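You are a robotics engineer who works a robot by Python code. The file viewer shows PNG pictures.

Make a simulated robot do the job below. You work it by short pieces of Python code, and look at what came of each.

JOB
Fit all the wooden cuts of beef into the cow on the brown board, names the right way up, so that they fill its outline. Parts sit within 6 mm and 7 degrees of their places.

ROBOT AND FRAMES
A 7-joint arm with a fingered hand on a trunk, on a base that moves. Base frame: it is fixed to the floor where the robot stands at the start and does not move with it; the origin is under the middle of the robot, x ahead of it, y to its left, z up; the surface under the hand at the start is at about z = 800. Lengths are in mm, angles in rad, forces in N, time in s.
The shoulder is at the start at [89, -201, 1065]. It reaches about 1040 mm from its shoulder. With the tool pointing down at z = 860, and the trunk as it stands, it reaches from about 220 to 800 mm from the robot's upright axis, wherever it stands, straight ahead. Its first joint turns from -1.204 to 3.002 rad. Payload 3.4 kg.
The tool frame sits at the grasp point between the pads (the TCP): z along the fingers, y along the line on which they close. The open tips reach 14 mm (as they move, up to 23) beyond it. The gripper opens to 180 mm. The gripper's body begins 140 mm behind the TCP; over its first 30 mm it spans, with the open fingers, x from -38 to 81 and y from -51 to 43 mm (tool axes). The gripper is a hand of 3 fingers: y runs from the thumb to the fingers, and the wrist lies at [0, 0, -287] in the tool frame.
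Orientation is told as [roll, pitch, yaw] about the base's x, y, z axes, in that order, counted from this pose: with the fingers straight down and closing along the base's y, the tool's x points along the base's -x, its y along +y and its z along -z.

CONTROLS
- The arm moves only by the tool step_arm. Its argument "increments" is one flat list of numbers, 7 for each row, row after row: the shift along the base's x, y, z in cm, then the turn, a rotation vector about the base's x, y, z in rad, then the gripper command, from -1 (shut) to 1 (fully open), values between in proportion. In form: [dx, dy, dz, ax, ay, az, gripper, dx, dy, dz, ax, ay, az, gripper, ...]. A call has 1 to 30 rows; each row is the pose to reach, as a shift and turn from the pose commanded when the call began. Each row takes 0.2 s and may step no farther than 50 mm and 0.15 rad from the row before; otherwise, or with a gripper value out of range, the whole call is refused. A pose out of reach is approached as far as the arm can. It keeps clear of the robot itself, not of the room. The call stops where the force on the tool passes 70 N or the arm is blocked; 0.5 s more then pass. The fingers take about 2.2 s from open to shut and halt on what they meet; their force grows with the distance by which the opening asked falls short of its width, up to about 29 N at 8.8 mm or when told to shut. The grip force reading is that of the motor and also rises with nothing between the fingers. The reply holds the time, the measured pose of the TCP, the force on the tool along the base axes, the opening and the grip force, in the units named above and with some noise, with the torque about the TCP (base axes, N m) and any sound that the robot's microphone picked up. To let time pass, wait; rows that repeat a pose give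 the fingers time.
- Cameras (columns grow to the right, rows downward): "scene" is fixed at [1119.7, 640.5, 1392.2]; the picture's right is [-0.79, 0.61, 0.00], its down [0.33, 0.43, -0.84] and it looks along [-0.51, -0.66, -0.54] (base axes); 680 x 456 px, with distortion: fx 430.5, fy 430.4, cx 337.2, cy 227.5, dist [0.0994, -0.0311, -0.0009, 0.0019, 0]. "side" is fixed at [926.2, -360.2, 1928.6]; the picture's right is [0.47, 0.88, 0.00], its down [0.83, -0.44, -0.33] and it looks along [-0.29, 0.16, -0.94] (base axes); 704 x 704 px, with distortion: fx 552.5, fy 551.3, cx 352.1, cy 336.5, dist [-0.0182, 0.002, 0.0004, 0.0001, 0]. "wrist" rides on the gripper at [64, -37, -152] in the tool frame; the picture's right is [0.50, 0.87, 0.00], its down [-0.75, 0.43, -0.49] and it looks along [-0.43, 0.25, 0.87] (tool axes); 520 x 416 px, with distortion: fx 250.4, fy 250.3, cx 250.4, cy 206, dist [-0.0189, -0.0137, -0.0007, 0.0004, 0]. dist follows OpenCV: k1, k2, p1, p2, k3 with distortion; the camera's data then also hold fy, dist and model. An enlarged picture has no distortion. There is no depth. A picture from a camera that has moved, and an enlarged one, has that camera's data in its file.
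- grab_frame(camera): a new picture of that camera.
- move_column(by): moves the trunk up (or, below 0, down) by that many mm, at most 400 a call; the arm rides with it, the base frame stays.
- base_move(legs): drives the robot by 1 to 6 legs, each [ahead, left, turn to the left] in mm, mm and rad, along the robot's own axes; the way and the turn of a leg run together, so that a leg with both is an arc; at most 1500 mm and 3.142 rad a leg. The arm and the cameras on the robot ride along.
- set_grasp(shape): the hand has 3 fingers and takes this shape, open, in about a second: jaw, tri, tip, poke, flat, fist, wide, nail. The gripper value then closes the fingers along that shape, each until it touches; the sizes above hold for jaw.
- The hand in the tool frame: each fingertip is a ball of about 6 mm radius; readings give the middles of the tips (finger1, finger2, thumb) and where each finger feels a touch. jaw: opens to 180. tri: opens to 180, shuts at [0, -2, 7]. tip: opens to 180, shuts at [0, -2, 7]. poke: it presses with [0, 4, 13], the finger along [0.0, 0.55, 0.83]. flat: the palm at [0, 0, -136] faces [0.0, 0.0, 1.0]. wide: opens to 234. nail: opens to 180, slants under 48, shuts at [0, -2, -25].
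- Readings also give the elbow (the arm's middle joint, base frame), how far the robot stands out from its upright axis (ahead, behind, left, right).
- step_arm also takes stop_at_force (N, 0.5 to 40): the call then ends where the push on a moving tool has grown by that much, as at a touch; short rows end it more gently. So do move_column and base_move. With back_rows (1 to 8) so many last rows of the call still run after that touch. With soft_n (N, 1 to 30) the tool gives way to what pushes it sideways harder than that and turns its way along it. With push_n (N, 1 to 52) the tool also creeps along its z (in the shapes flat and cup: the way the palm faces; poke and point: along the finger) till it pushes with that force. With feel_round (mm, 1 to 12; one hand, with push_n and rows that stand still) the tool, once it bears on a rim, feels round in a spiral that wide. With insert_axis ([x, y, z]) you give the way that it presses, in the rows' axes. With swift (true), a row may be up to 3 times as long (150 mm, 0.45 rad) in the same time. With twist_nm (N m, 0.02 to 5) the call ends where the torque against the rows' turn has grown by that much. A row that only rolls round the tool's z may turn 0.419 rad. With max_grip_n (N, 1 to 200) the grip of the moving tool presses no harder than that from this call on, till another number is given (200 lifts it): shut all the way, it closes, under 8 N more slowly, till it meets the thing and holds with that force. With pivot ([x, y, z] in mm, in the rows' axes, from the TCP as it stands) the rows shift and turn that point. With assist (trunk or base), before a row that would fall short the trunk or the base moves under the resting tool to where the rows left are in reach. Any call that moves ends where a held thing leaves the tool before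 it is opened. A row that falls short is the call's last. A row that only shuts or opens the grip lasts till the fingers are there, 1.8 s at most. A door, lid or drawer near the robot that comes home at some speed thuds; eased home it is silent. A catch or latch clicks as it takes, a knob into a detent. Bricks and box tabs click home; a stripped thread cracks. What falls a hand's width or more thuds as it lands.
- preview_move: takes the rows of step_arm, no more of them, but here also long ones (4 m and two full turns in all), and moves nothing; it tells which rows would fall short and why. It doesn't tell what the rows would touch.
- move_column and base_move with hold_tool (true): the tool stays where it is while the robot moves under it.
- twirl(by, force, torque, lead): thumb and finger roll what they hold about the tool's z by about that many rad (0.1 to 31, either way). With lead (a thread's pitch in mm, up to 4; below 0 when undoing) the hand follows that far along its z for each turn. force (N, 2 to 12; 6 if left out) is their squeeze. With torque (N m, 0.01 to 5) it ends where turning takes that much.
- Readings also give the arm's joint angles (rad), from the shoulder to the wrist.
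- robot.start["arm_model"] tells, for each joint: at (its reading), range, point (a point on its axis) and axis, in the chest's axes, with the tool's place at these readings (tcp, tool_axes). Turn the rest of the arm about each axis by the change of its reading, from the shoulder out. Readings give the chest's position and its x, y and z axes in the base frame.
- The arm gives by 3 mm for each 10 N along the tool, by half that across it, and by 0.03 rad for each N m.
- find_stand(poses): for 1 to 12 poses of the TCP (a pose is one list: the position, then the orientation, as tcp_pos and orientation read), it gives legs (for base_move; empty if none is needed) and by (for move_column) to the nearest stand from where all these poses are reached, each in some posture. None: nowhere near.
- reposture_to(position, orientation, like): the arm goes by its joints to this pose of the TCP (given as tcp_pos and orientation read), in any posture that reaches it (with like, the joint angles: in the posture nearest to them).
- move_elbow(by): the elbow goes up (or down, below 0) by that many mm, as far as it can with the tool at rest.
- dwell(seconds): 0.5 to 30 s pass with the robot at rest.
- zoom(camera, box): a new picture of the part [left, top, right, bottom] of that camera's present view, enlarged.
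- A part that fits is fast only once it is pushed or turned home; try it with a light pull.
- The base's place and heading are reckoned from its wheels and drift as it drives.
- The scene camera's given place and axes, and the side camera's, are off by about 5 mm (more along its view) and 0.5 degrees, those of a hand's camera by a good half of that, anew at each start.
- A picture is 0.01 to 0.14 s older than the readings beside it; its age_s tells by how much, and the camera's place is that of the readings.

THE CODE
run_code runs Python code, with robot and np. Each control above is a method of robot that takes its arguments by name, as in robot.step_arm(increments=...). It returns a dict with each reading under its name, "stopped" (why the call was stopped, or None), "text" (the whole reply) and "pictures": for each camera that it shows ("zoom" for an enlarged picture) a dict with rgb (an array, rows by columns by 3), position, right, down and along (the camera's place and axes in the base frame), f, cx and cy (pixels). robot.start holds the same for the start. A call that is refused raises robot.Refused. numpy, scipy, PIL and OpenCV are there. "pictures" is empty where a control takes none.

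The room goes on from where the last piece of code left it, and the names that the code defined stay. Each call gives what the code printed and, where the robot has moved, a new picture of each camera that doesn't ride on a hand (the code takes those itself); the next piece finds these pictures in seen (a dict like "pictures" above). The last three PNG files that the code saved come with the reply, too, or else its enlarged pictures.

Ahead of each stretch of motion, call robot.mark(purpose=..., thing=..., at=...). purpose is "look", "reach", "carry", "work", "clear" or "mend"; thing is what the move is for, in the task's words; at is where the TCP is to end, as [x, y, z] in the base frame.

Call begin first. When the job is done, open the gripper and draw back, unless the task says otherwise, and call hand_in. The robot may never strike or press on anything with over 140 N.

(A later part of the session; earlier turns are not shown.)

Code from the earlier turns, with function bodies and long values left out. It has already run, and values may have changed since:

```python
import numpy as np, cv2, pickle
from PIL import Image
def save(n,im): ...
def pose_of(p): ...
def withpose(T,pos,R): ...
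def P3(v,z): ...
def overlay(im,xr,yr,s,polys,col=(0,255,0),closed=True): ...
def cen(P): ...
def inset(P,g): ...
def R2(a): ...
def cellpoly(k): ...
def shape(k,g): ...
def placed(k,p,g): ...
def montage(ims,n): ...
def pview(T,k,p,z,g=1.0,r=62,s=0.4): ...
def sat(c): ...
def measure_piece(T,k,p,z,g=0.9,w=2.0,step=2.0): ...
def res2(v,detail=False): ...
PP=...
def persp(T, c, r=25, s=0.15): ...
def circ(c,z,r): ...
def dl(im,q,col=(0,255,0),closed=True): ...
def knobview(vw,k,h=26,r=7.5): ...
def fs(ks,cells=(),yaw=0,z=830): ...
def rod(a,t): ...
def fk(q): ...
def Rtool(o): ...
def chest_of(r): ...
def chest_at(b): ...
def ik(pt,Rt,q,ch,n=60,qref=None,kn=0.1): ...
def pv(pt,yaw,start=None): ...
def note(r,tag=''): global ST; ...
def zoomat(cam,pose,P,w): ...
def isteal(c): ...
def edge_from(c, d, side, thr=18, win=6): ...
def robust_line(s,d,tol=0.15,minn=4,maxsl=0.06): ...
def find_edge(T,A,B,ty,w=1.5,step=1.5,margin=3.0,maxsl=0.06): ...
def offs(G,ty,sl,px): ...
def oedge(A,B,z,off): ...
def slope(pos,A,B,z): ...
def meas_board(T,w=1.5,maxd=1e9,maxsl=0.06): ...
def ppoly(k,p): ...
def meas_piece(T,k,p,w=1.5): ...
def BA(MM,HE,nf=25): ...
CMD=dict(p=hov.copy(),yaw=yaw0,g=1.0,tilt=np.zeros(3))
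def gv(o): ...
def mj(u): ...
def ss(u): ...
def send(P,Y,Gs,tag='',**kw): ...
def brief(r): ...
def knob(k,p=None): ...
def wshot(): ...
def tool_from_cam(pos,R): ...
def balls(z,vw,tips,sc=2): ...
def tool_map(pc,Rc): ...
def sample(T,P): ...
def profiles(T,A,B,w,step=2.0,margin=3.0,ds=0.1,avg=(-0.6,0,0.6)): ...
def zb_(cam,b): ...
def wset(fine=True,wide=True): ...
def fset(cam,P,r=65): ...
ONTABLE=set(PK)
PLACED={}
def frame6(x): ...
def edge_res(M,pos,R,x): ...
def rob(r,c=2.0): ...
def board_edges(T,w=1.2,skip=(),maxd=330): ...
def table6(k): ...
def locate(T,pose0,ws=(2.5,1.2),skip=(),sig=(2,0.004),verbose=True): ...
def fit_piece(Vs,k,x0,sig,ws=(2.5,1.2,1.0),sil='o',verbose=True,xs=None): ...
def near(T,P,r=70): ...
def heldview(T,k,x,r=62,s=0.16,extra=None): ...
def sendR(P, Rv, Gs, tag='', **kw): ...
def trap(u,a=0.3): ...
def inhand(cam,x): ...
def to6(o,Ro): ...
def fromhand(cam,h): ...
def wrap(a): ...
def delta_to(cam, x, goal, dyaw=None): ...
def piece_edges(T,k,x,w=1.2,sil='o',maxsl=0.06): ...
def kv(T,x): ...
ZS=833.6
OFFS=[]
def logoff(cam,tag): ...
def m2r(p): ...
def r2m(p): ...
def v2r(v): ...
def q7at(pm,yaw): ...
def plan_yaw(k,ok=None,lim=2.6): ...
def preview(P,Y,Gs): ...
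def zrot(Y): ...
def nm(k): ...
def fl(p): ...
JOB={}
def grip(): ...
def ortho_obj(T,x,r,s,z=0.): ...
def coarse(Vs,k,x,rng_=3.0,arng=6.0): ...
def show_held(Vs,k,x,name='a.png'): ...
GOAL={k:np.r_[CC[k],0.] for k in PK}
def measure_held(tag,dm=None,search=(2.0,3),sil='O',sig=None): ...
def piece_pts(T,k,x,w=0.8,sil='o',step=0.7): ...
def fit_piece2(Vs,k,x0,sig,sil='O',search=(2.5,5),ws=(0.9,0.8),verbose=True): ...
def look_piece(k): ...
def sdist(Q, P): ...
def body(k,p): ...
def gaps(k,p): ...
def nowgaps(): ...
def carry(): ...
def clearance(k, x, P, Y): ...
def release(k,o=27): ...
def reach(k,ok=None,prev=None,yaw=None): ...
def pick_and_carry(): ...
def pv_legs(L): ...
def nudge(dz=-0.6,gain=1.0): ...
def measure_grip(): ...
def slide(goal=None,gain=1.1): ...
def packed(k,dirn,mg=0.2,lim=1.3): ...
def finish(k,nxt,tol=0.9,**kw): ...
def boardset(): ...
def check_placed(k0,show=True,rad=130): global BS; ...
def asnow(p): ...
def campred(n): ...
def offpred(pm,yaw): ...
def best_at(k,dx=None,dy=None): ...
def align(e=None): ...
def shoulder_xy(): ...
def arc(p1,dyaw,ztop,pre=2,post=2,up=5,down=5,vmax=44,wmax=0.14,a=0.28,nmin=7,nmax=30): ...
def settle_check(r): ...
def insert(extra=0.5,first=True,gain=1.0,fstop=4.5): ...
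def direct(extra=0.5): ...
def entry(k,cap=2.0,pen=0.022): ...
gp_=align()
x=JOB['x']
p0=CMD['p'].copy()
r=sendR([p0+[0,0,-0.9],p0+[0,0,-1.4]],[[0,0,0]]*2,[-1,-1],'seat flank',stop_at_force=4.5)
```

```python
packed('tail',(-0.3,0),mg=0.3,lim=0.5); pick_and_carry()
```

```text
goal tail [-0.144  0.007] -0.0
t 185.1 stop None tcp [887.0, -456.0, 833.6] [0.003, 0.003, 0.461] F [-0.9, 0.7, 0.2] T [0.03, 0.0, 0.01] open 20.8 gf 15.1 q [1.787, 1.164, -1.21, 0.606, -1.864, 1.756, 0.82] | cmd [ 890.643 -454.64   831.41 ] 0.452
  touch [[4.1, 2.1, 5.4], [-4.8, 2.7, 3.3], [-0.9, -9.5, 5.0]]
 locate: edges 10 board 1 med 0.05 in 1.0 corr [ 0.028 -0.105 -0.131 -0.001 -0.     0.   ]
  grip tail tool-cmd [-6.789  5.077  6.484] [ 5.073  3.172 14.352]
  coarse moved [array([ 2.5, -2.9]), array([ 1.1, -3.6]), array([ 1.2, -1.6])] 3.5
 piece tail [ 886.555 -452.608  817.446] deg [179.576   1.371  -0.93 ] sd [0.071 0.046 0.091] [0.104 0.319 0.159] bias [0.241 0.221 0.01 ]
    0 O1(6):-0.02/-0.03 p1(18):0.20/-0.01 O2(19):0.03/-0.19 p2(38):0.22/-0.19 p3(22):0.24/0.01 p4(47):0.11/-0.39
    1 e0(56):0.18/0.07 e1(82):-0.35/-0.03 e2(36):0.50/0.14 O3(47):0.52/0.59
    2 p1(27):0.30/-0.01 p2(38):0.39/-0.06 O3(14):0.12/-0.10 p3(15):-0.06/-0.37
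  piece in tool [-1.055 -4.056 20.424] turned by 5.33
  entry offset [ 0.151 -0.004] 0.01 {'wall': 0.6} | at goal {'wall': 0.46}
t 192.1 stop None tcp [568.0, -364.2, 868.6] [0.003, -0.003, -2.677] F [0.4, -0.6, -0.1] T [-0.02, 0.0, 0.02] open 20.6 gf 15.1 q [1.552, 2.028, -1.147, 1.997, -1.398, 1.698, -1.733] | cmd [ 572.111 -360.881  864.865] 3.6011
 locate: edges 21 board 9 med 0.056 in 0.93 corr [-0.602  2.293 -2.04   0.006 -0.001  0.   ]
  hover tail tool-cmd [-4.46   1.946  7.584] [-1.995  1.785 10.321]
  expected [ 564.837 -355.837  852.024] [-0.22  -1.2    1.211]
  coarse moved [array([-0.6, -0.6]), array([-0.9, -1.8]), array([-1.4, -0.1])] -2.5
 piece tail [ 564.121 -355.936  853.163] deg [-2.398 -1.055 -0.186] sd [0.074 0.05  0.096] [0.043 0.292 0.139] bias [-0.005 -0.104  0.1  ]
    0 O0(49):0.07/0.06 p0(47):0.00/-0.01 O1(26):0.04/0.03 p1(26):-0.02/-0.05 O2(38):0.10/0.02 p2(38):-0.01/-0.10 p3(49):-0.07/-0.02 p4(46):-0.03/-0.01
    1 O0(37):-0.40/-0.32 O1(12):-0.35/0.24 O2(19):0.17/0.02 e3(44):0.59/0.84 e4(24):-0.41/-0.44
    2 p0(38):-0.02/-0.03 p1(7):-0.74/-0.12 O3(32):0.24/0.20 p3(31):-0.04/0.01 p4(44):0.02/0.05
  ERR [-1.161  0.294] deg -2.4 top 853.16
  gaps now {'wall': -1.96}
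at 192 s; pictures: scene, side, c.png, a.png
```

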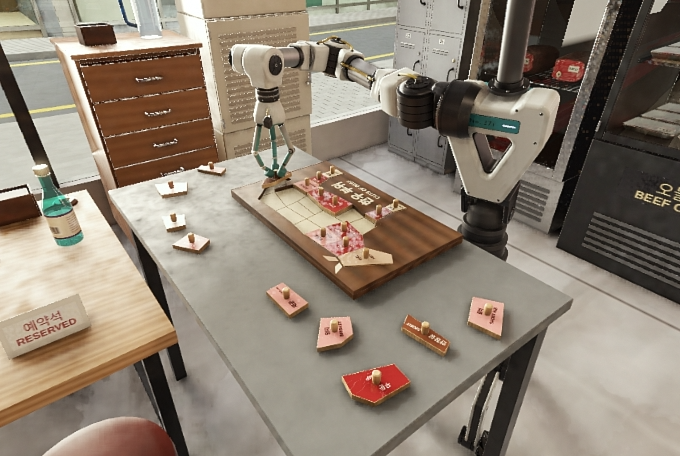

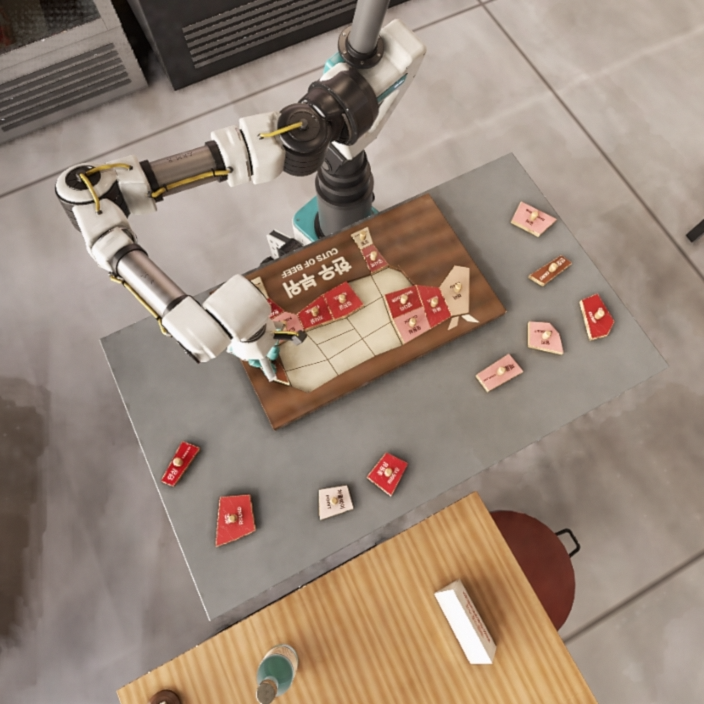

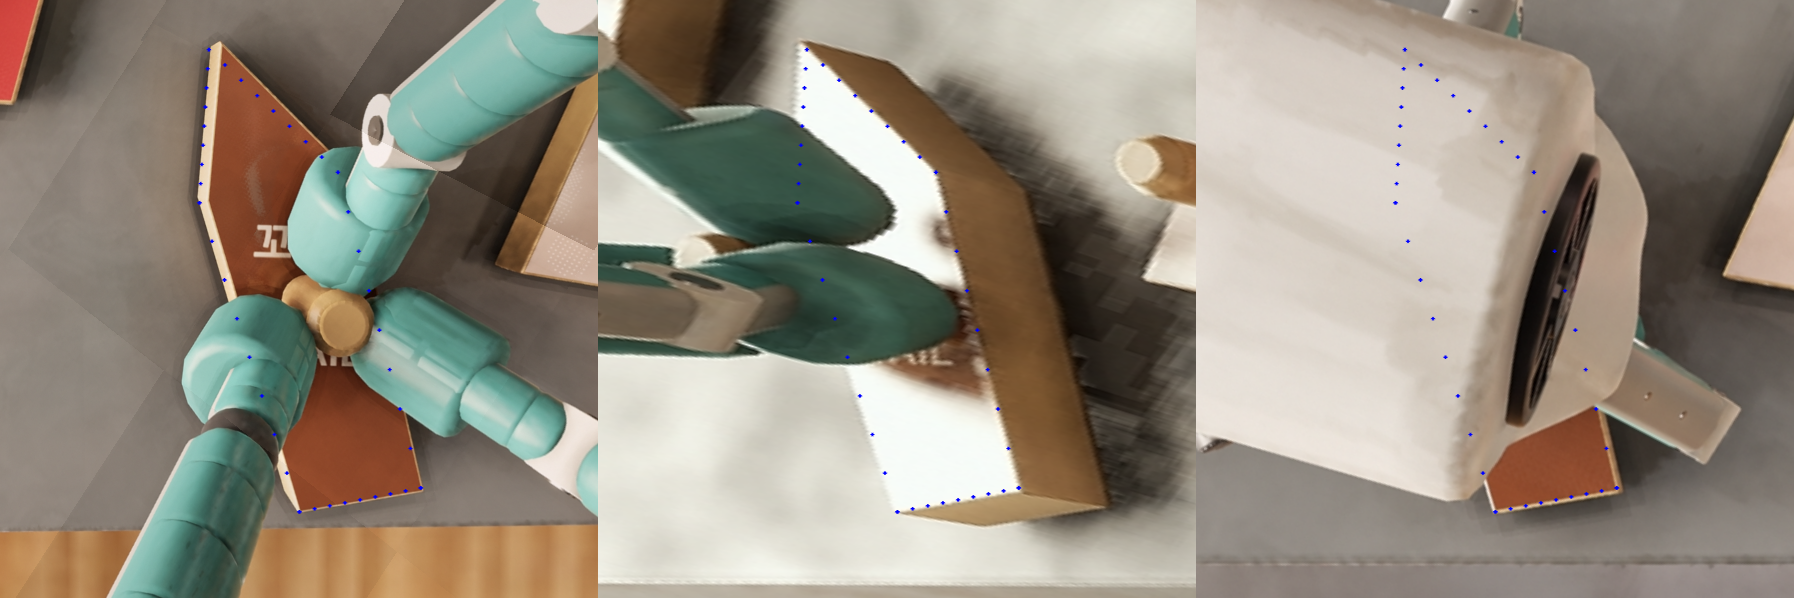

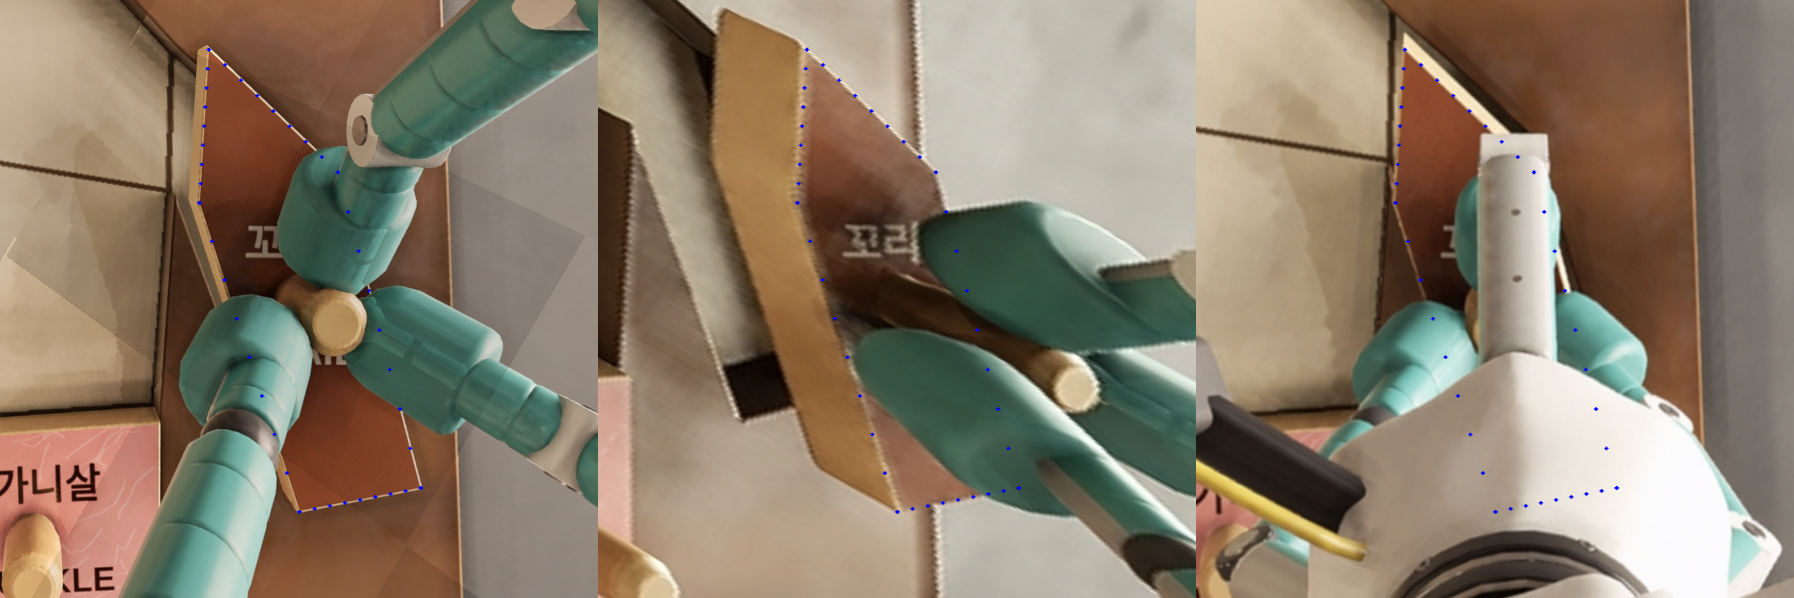

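```python
gp_=align()
```

```text
t 193.1 stop None tcp [571.3, -364.5, 858.1] [-0.001, -0.005, -2.633] F [-0.5, -0.5, 0.0] T [-0.03, 0.01, 0.02] open 20.6 gf 15.0 q [1.546, 2.025, -1.169, 1.995, -1.407, 1.676, -1.778] | cmd [ 573.539 -361.039  856.3  ] 3.6431
  asked [ 1.428 -0.149 -8.565] 2.4
 locate: edges 12 board 8 med 0.224 in 0.5 corr [-2.072 -0.277  0.841 -0.001  0.01  -0.018]
  mouth tail tool-cmd [-5.17   2.101  6.786] [ -2.613   2.635 -11.4  ]
  expected [ 564.761 -356.022  843.802] [-1.237 -1.083 -0.155]
  coarse moved [array([-0.4, -0.4]), array([1.2, 0.4]), array([1.2, 0.6])] 0.5
 piece tail [ 564.952 -356.066  843.499] deg [-1.414 -1.356  0.573] sd [0.088 0.061 0.116] [0.051 0.303 0.186] bias [-0.046  0.003  0.084]
    0 O0(49):0.04/0.04 p0(47):-0.04/-0.04 O1(24):0.04/-0.02 p1(25):-0.04/-0.09 O2(38):0.07/0.06 p2(38):-0.03/-0.05 p3(49):0.00/0.09 p4(47):-0.03/-0.01
    1 O0(49):-0.05/0.41 O1(13):0.13/0.12 O2(23):-2.16/-1.96 e3(55):-0.60/-0.33 e4(25):1.41/1.59
    2 p0(33):-0.28/0.12 p1(6):0.49/0.55 O3(29):-0.15/0.13 p3(29):-0.42/-0.10 p4(44):0.56/1.01
  ERR [-0.437  0.122] deg -1.41 top 843.5
  gaps now {'wall': -0.79}
at 193 s; pictures: scene, side, a.png
```

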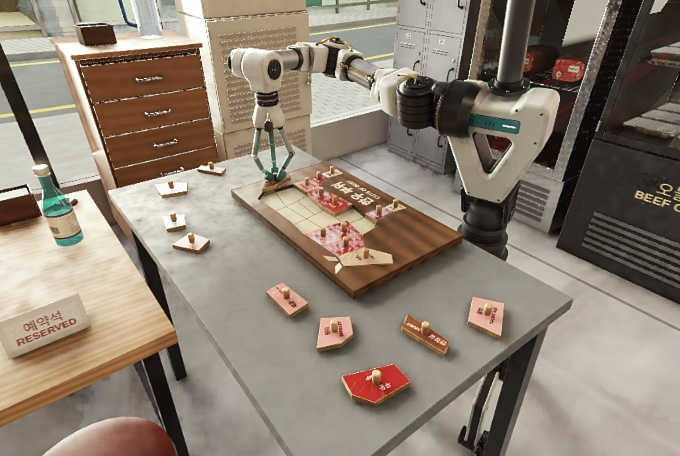

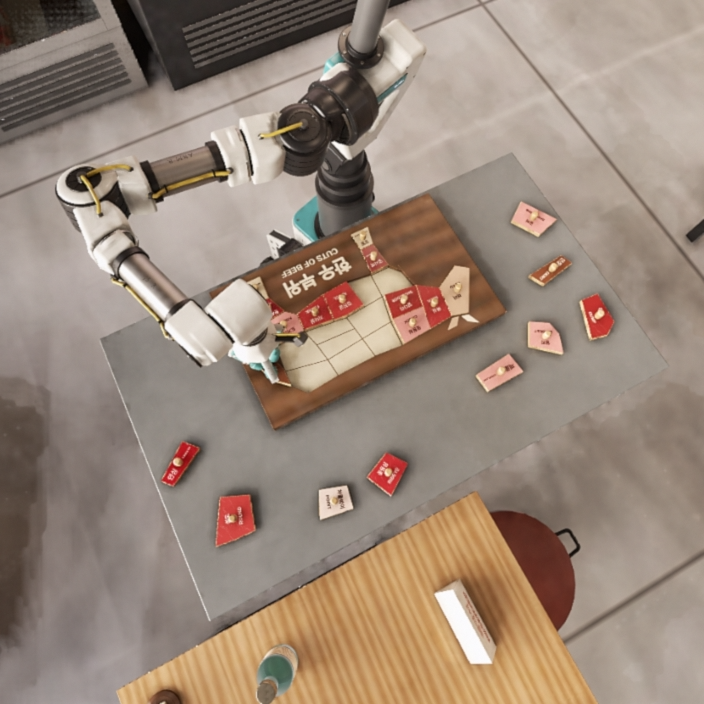

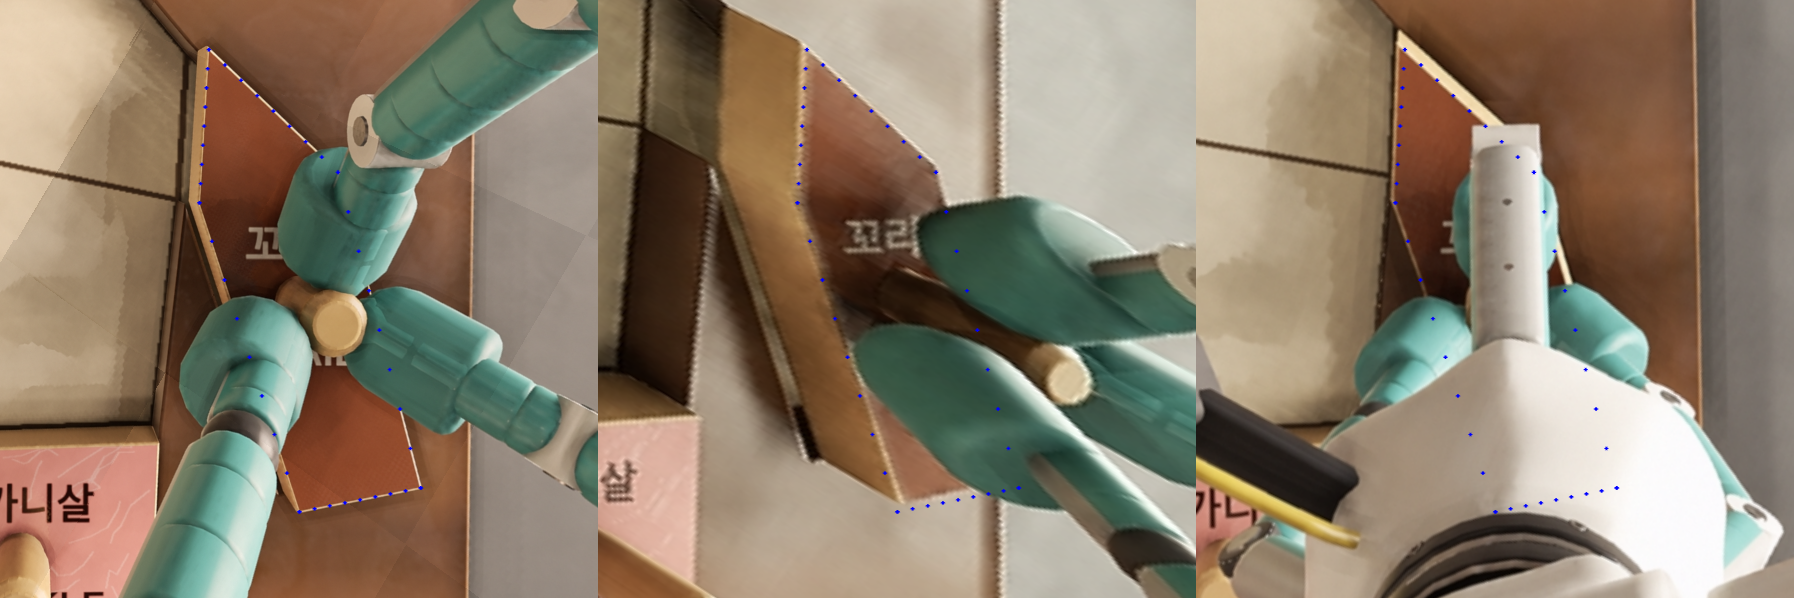

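```python
def measure_held(tag,dm=None,search=(2.0,3),sil='O',sig=None):
    k=JOB['k']; T=wset(); n=pose_of(T[0]); cands=[]
    inits=[(campred(n),(4,2,1.2),(3,0.006))]
    if dm is not None and JOB.get('cam') is not None:
        Rz=rod([0,0,1],CMD['yaw']-JOB.get('yawm',CMD['yaw'])); t=tool_map(*JOB['cam'])[0]
        inits.append(((t+dm+Rz@(JOB['cam'][0]-t),Rz@JOB['cam'][1]),(2.5,1.6,1.2),(2,0.006)))
    for p0,ws,sg in inits:
        cam,sets=locate(T,p0,skip=[k],ws=ws,sig=sg)
        r=np.concatenate([edge_res(M,*cam,x).ravel() for M,x in sets]); cands.append(((abs(r)<0.25).sum(),cam))
    cam=max(cands,key=lambda c:c[0])[1]; JOB['yawm']=CMD['yaw']
    logoff(cam,tag+' '+k)
    x0=fromhand(cam,JOB['H']); print('  expected',x0[:3],np.degrees(x0[3:]))
    Vs=[withpose(T,*cam),fset('scene',x0[:3],r=50),fset('side',x0[:3],r=50)]
    x,sd=fit_piece2(Vs,k,x0,sig or [.6,.6,.4,.015,.01,.01],search=search,sil=sil)
    JOB.update(cam=cam,x=x,H=inhand(cam,x),Vs=Vs,sd=sd); g=GOAL[k]
    print('  ERR',(x[:3]+frame6(x)[1]@[0,0,-8])[:2]-g[:2],'deg',round(np.degrees(wrap(x[3]-g[2])),2),'top',round(x[2],2))
    show_held(Vs,k,x)
print(OFFS[-3:])
OFFS.pop()
measure_held('mouth',None,search=(1.5,2)); nowgaps()
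```

```text
[('grip tail', array([ 890.643, -454.64 ,  831.41 ]), np.float64(0.4520379472068523), array([ 883.854, -449.563,  837.894]), array([0.005, 0.003, 0.014]), array([ 1.787,  1.164, -1.21 ,  0.606, -1.864,  1.756,  0.82 ])), ('hover tail', array([ 572.111, -360.881,  864.865]), np.float64(3.601145063945993), array([ 567.651, -358.935,  872.449]), array([-0.002,  0.002,  0.01 ]), array([ 1.552,  2.028, -1.147,  1.997, -1.398,  1.698, -1.733])), ('mouth tail', array([ 573.539, -361.039,  856.3  ]), np.float64(3.6431142120189017), array([ 568.369, -358.938,  863.086]), array([-0.003,  0.003, -0.011]), array([ 1.546,  2.025, -1.169,  1.995, -1.407,  1.676, -1.778]))]
 locate: edges 20 board 8 med 0.077 in 0.9 corr [ 0.688 -0.325 -0.334  0.    -0.     0.001]
  mouth tail tool-cmd [-3.37   1.971  6.787] [-3.33   3.992 12.595]
  expected [ 566.657 -356.292  843.502] [-0.039 -1.409  0.62 ]
  coarse moved [array([-0.1,  0.1]), array([0.1, 0.5]), array([-0.1,  0.9])] -0.5
 piece tail [ 566.435 -356.354  843.324] deg [ 0.033 -1.572  0.166] sd [0.068 0.048 0.089] [0.046 0.292 0.138] bias [ 0.02  -0.013  0.085]
    0 O0(49):0.10/0.10 p0(46):0.03/0.01 O1(26):0.05/0.02 p1(26):-0.02/-0.06 O2(38):0.06/0.06 p2(38):-0.05/-0.04 p3(49):-0.12/-0.03 p4(46):-0.06/-0.02
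    1 O0(49):-0.28/-0.33 O1(15):-0.01/-0.02 O2(18):-0.04/-0.01 e3(51):0.43/0.13 e4(26):0.64/0.66
    2 p0(40):-0.21/-0.17 p1(6):-0.08/-0.07 O3(30):0.38/0.35 p3(33):-0.05/0.19 p4(44):0.05/0.05
  ERR [ 1.103 -0.196] deg 0.03 top 843.32
  gaps now {'wall': -0.27}
at 193 s; pictures: a.png
```

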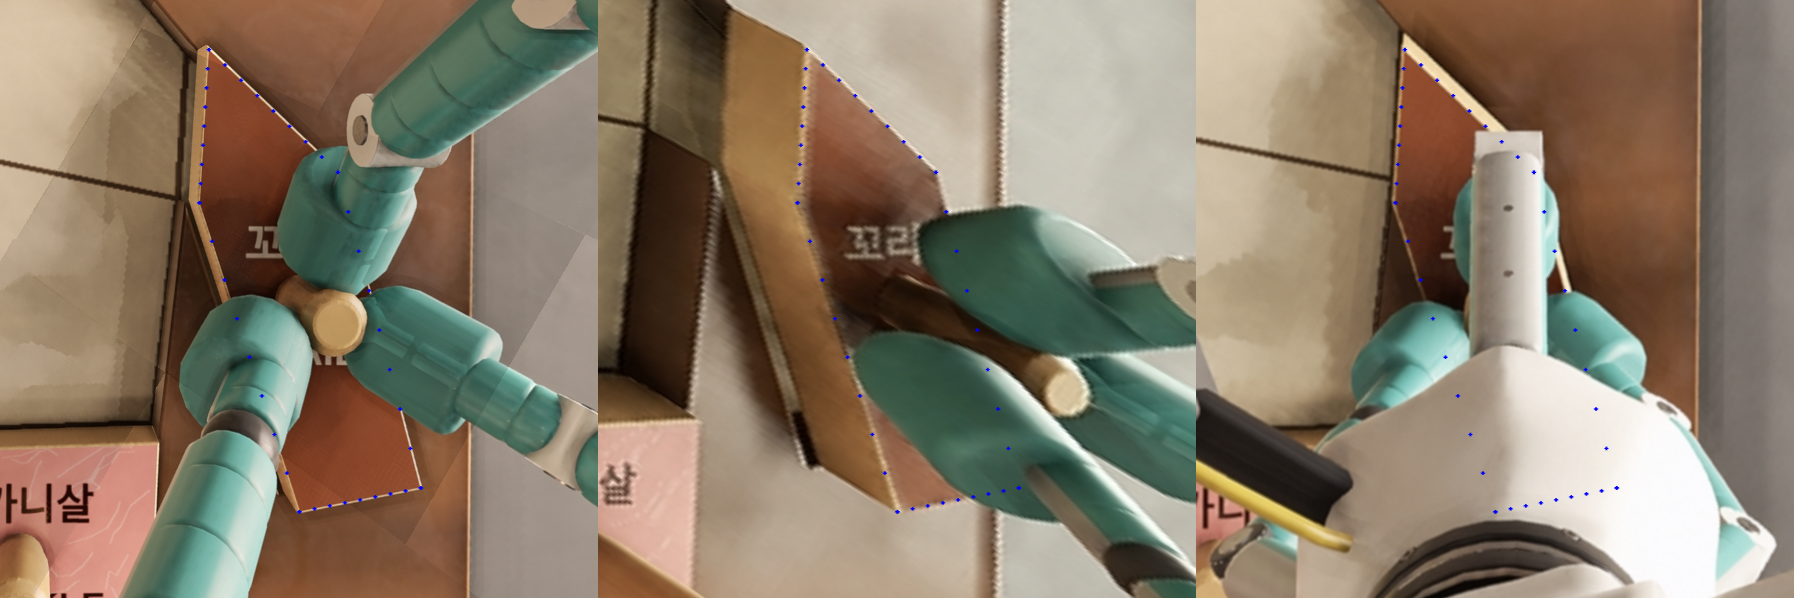

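```python
insert(first=True,gain=1.1,fstop=3.5)
```

```text
t 195.0 stop None tcp [570.5, -364.1, 849.5] [-0.001, -0.005, -2.633] F [1.3, 0.5, 1.7] T [0.05, 0.03, -0.04] open 18.5 gf 15.4 q [1.541, 2.033, -1.196, 2.004, -1.414, 1.644, -1.784] | cmd [ 572.34  -360.819  846.073] 3.6431
  asked [ -1.2     0.212 -10.227] 0.0
 locate: edges 17 board 9 med 0.058 in 0.94 corr [ 0.947  1.247  0.106  0.003 -0.002 -0.001]
 locate: edges 18 board 9 med 0.055 in 0.92 corr [ 0.597  1.334  0.285  0.002 -0.002 -0.001]
  seated tail tool-cmd [-3.698  1.002  7.051] [-0.348  5.002 12.203]
  expected [ 564.888 -357.042  833.374] [ 0.011 -1.401  0.226]
  coarse moved [array([0.4, 0.2]), array([-1.,  0.]), array([1.8, 1. ])] -0.5
 piece tail [ 565.084 -356.651  833.357] deg [-0.037 -1.183 -0.48 ] sd [0.076 0.055 0.101] [0.053 0.331 0.156] bias [-0.056 -0.056  0.051]
    0 p0(47):0.09/0.05 p1(25):-0.01/-0.04 p2(38):-0.00/0.07 p3(47):-0.08/-0.02 p4(46):-0.06/-0.01
    1 e0(50):-0.22/-0.12 e1(14):0.05/0.17 e2(18):-1.57/-1.62 e3(36):0.26/-0.70 e4(38):0.51/0.59
    2 p0(40):-0.15/-0.04 p1(8):-0.22/0.00 p3(31):0.08/0.13 p4(44):0.06/0.06
  ERR [-0.158 -0.439] deg -0.04 top 833.36
  gaps now {'wall': 0.18}
  SEATED
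at 195 s; pictures: scene, side, a.png
```

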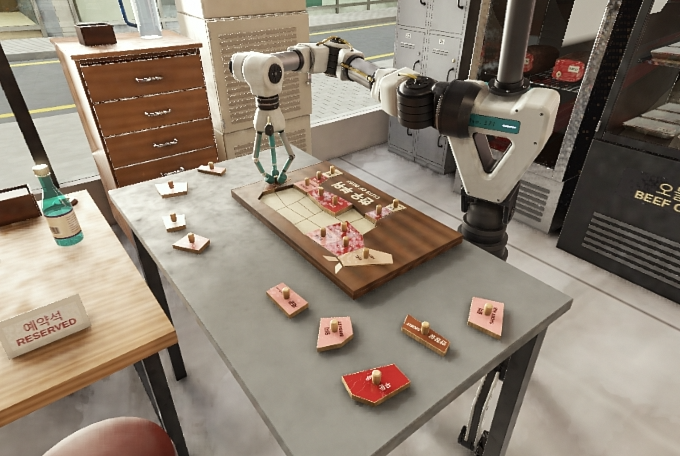

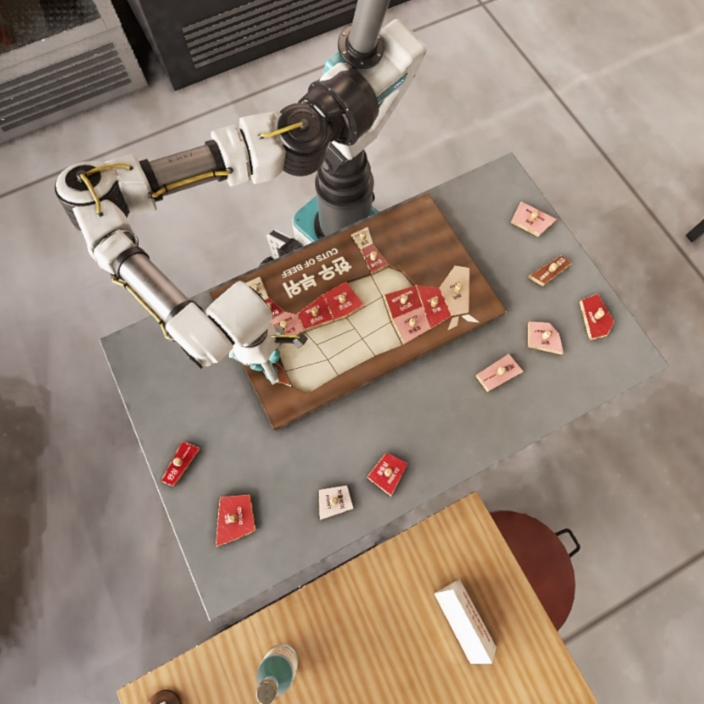

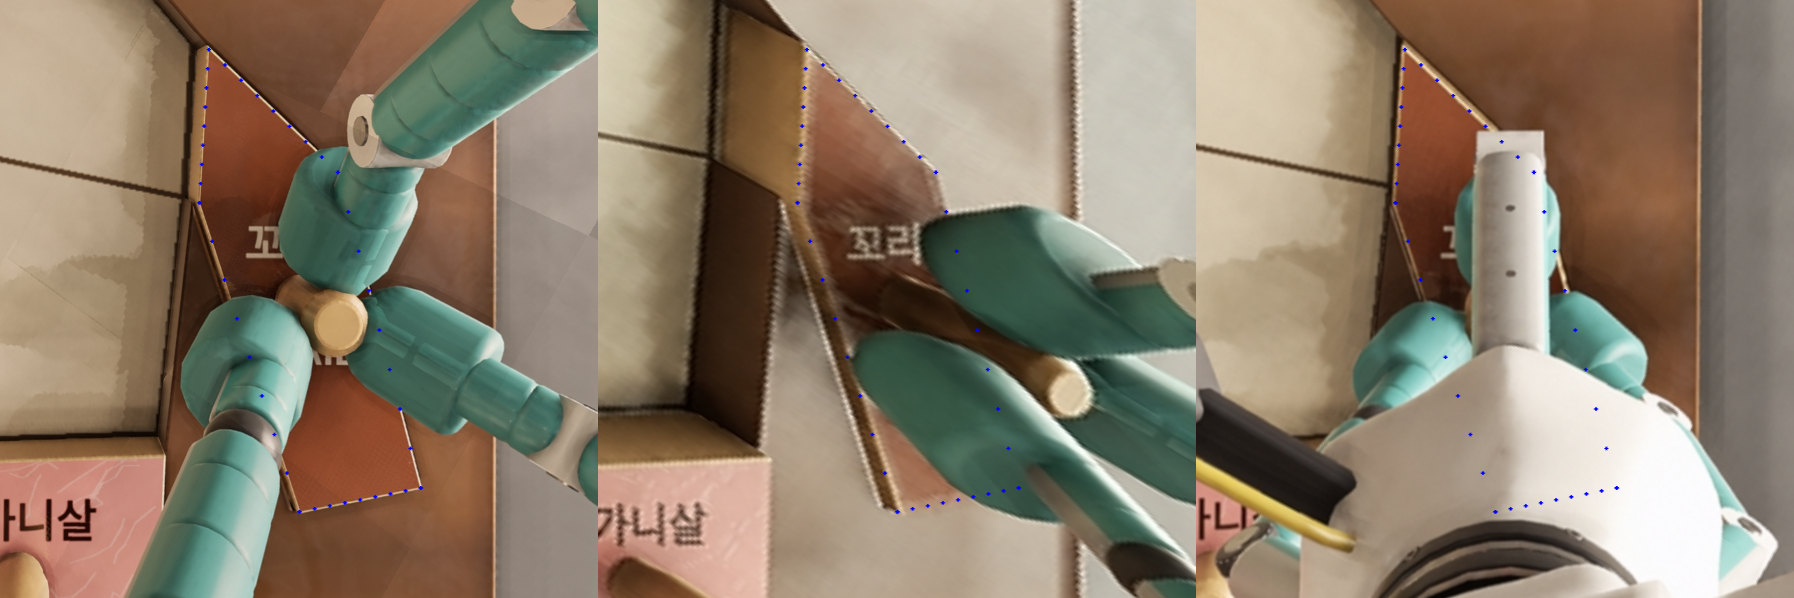

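```python
print({k:np.round(PP[k],2) for k in ONTABLE})
reach('rump',prev='tail')
```

```text
{'round': array([ 802.91, -543.93,   -1.87]), 'striploin': array([796.53,  60.95,  -0.  ]), 'shortrib': array([522.36, 329.27,  -1.11]), 'point': array([ 864.06, -360.85,    1.29]), 'skirt': array([650.65, 292.05,   0.22]), 'ribeye': array([ 865.51, -243.66,   -2.64]), 'rump': array([789.52, 316.15,   1.39]), 'tenderloin': array([ 657.53, -596.03,   -2.55]), 'brisket': array([775.14, 188.77,  -0.55])}
plan rump yaw 3.64 rot -1.39 q7 -1.1 -0.16 q4 0.76 1.95 q2 0.08 1.75 err 0.0 0.0
released 26.5 [-0.8, -0.7, 0.2]
t 202.8 stop None tcp [797.2, 313.7, 835.0] [-0.001, -0.005, -2.631] F [0.2, -0.2, 0.2] T [0.02, 0.02, 0.01] open 32.3 gf 0.1 q [1.864, 0.093, -1.478, 0.803, -1.6, 1.682, -1.07] | cmd [798.656 315.616 831.987] 3.6431
  hindshank off [-0.17  0.47] -0.13 deg top 833.71 sd 0.11 moved [ 0.1 -0.1] 
  knuckle off [ 0.71 -0.53] 0.10 deg top 833.50 sd 0.16 moved [ 0. -0.] 
  tail off [-0.37 -0.24] -0.04 deg top 833.01 sd 0.08 moved [-0.  0.] 
 locate: edges 15 board 8 med 0.06 in 0.93 corr [-0.357 -0.4    0.71   0.002  0.001  0.001]
  pre rump tool-cmd [-8.611  0.263  4.977] [-3.812  4.601 14.018]
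  piece seen off by [ 0.127 -0.429]
  centring shift [ 0.17  -0.752  0.948]
at 203 s; pictures: scene, side, b.png, a.png
```

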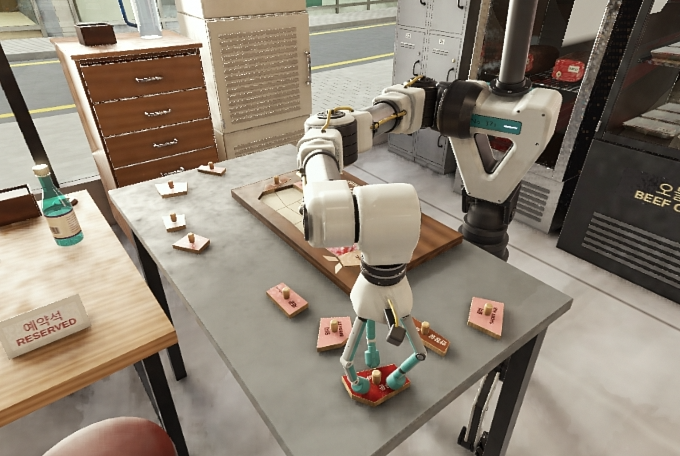

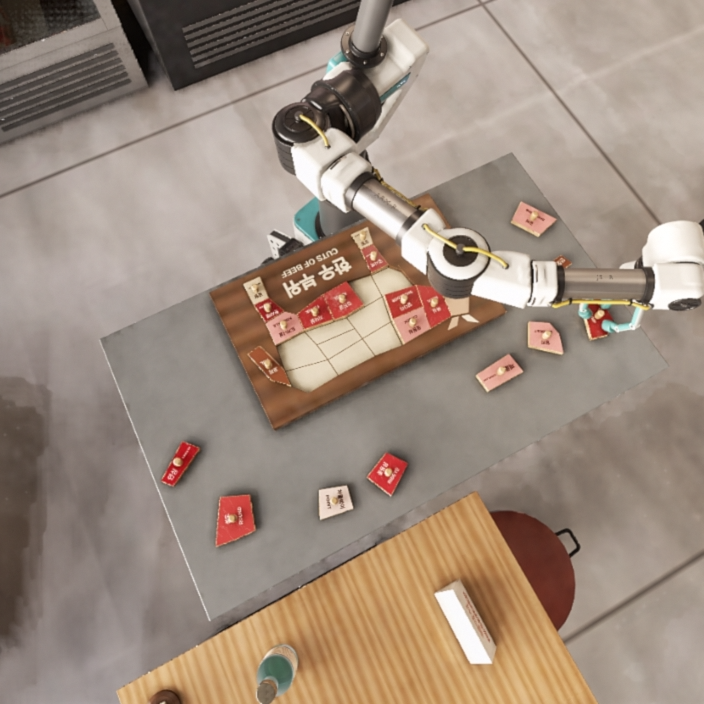

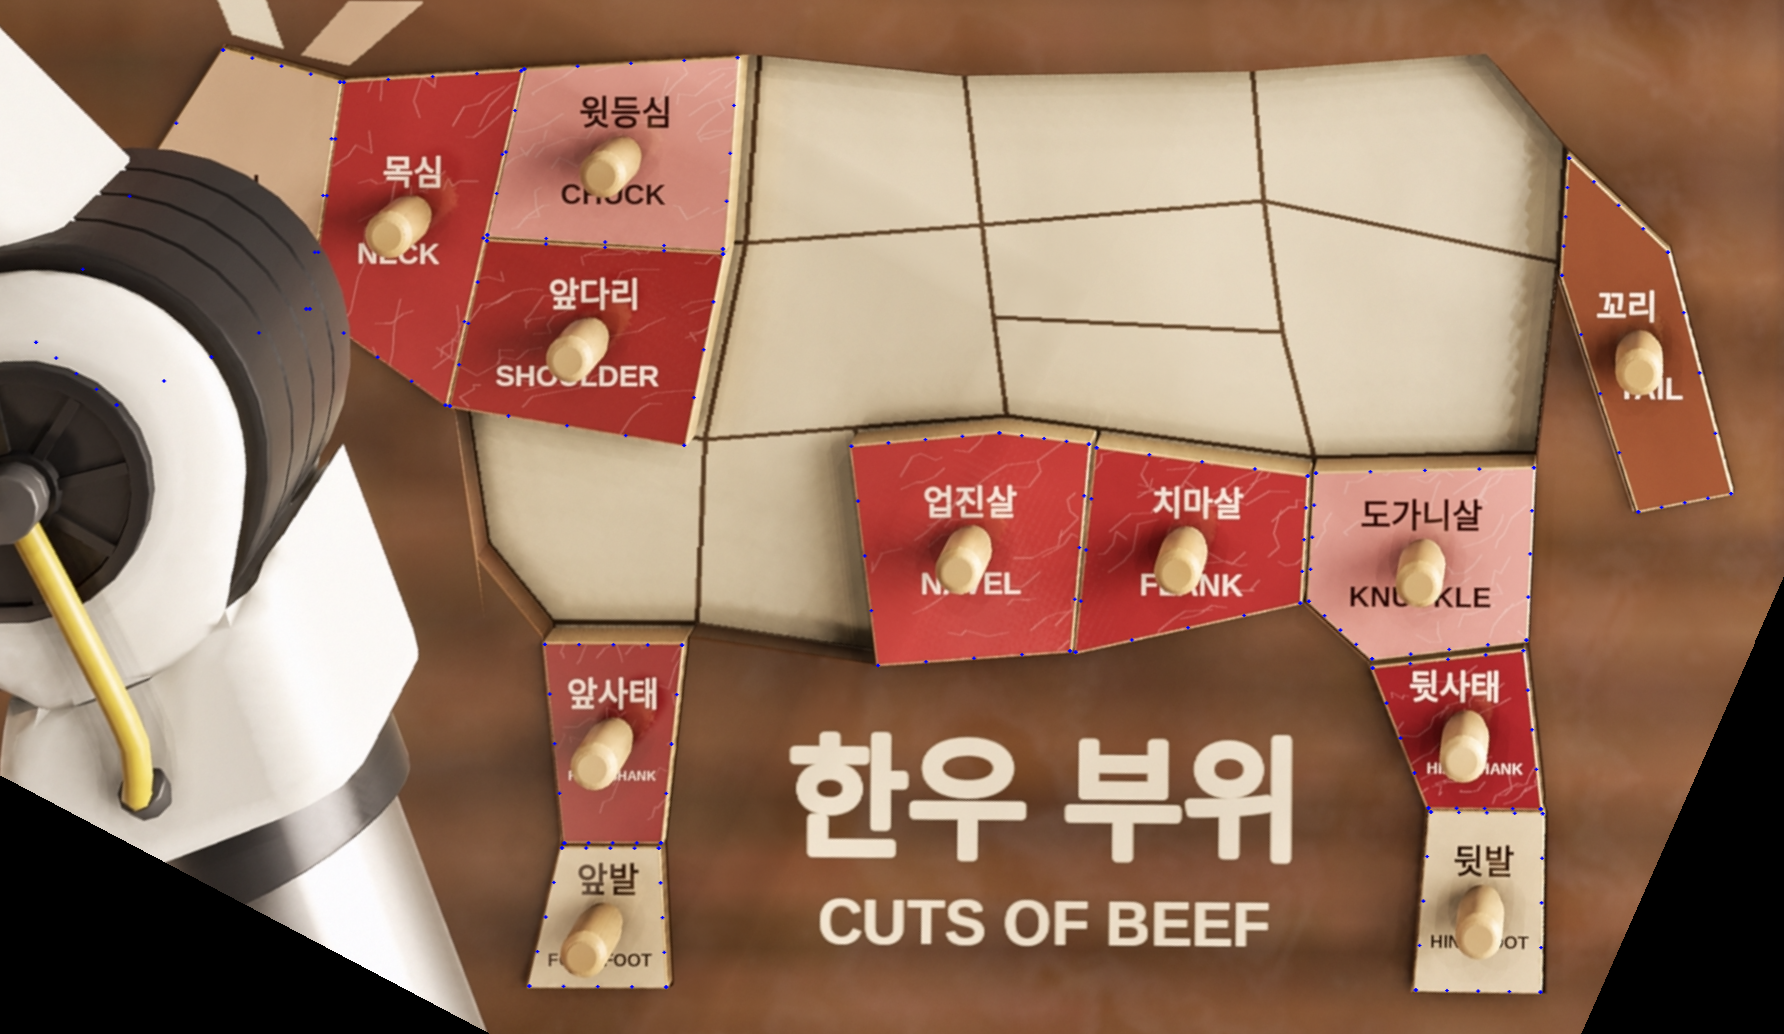

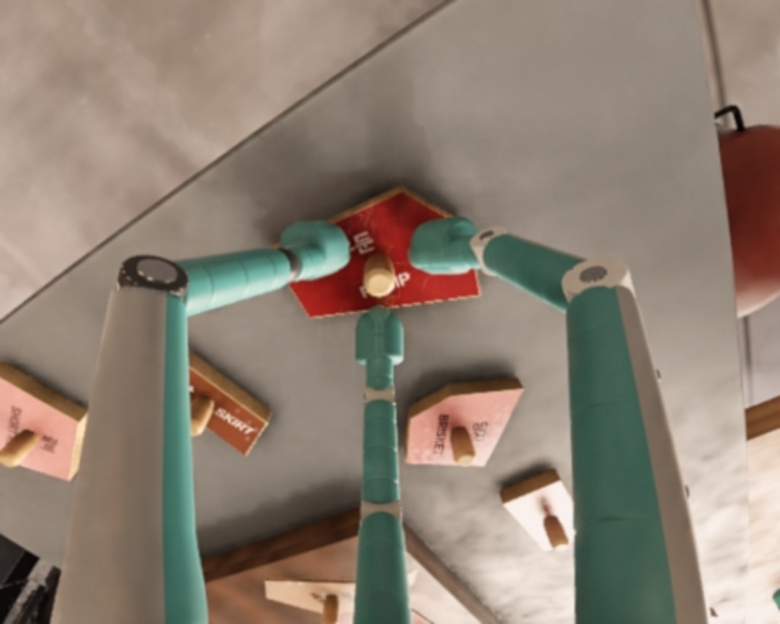

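```python
packed('rump',(1,-0.6),mg=0.2,lim=0.8); pick_and_carry()
```

```text
goal rump [ 0.4   -0.182] -0.0
t 204.6 stop None tcp [795.7, 314.3, 834.3] [-0.001, -0.005, -2.631] F [-0.2, -0.6, -0.2] T [-0.02, 0.0, 0.01] open 15.5 gf 15.6 q [1.866, 0.094, -1.478, 0.806, -1.599, 1.684, -1.066] | cmd [798.656 315.616 832.936] 3.6431
  touch [[5.3, 2.4, 6.1], [-5.2, 3.8, 5.4], [-0.3, -7.4, 5.7]]
 locate: edges 10 board 3 med 0.035 in 0.95 corr [-0.591  0.203  0.195 -0.002  0.    -0.   ]
  grip rump tool-cmd [-9.397  0.032  5.069] [-5.678  5.718 14.448]
  coarse moved [array([-1.1, -0.4]), array([-0.8, -0.9]), array([-0.6, -0.1])] -4.0
 piece rump [787.752 316.67  817.367] deg [75.463  0.355  0.702] sd [0.043 0.032 0.067] [0.072 0.143 0.131] bias [-0.073  0.002  0.068]
    0 p0(93):-0.03/0.09 p1(42):0.07/0.05 O2(11):-0.00/0.01 p2(12):-0.22/-0.07 O3(89):0.03/-0.08 p3(87):-0.10/-0.20 O4(20):0.04/0.06 p4(20):-0.01/0.02
    1 p0(97):-0.21/-0.19 p1(42):-0.01/-0.02 p2(46):0.03/-0.01 O3(55):0.31/0.16 p3(45):0.13/-0.03 O4(38):0.05/-0.00 p4(36):0.02/-0.05
    2 O0(23):-0.07/-0.23 p0(21):-0.21/-0.04 O1(28):0.24/0.21 p1(15):0.00/0.00 p2(43):0.05/0.04 p3(66):-0.02/0.05
  piece in tool [-0.647 -1.677 20.64 ] turned by -4.42
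  entry offset [-1.926  1.723] -0.01 {'wall': 2.0, 'tail': 2.92} | at goal {'wall': 0.2, 'tail': 1.32}
t 210.2 stop None tcp [625.4, -293.6, 866.5] [0.003, 0.0, 2.331] F [-0.6, 0.0, -0.8] T [-0.01, -0.01, -0.02] open 14.8 gf 14.9 q [1.829, 1.751, -1.318, 1.969, -1.475, 1.822, -0.234] | cmd [ 626.194 -290.367  863.666] 2.3259
 locate: edges 21 board 9 med 0.067 in 0.95 corr [ 0.602 -1.687 -0.412  0.001 -0.001 -0.   ]
  hover rump tool-cmd [-3.781  0.762  5.926] [-3.074  2.454 11.562]
  expected [ 623.122 -288.039  848.945] [-0.17   0.358 -0.429]
  coarse moved [array([-0. , -0.6]), array([0.4, 0.8]), array([-0.2,  0. ])] -0.5
 piece rump [ 623.223 -288.324  848.624] deg [-0.679 -0.235  0.324] sd [0.059 0.039 0.1  ] [0.084 0.126 0.217] bias [-0.045 -0.116 -0.167]
    0 p0(90):-0.14/0.02 p1(42):-0.02/-0.03 O2(6):0.10/0.22 p2(11):-0.05/-0.02 O3(68):-0.06/-0.07 p3(82):0.10/0.11 O4(19):0.00/-0.19 p4(18):0.06/0.05
    1 e0(50):-0.00/-0.07 O1(40):-0.13/0.02 O3(61):-0.02/-0.19 e4(50):-0.05/0.14
    2 p0(60):-0.05/0.06 p1(37):0.15/0.17 p2(12):-0.55/-0.38 p3(9):-0.34/-0.44 O4(21):0.13/0.78 p4(28):-0.64/-0.36
  ERR [-0.177  0.213] deg -0.68 top 848.62
  gaps now {'wall': -0.16, 'tail': 1.48}
at 210 s; pictures: scene, side, c.png, a.png
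```

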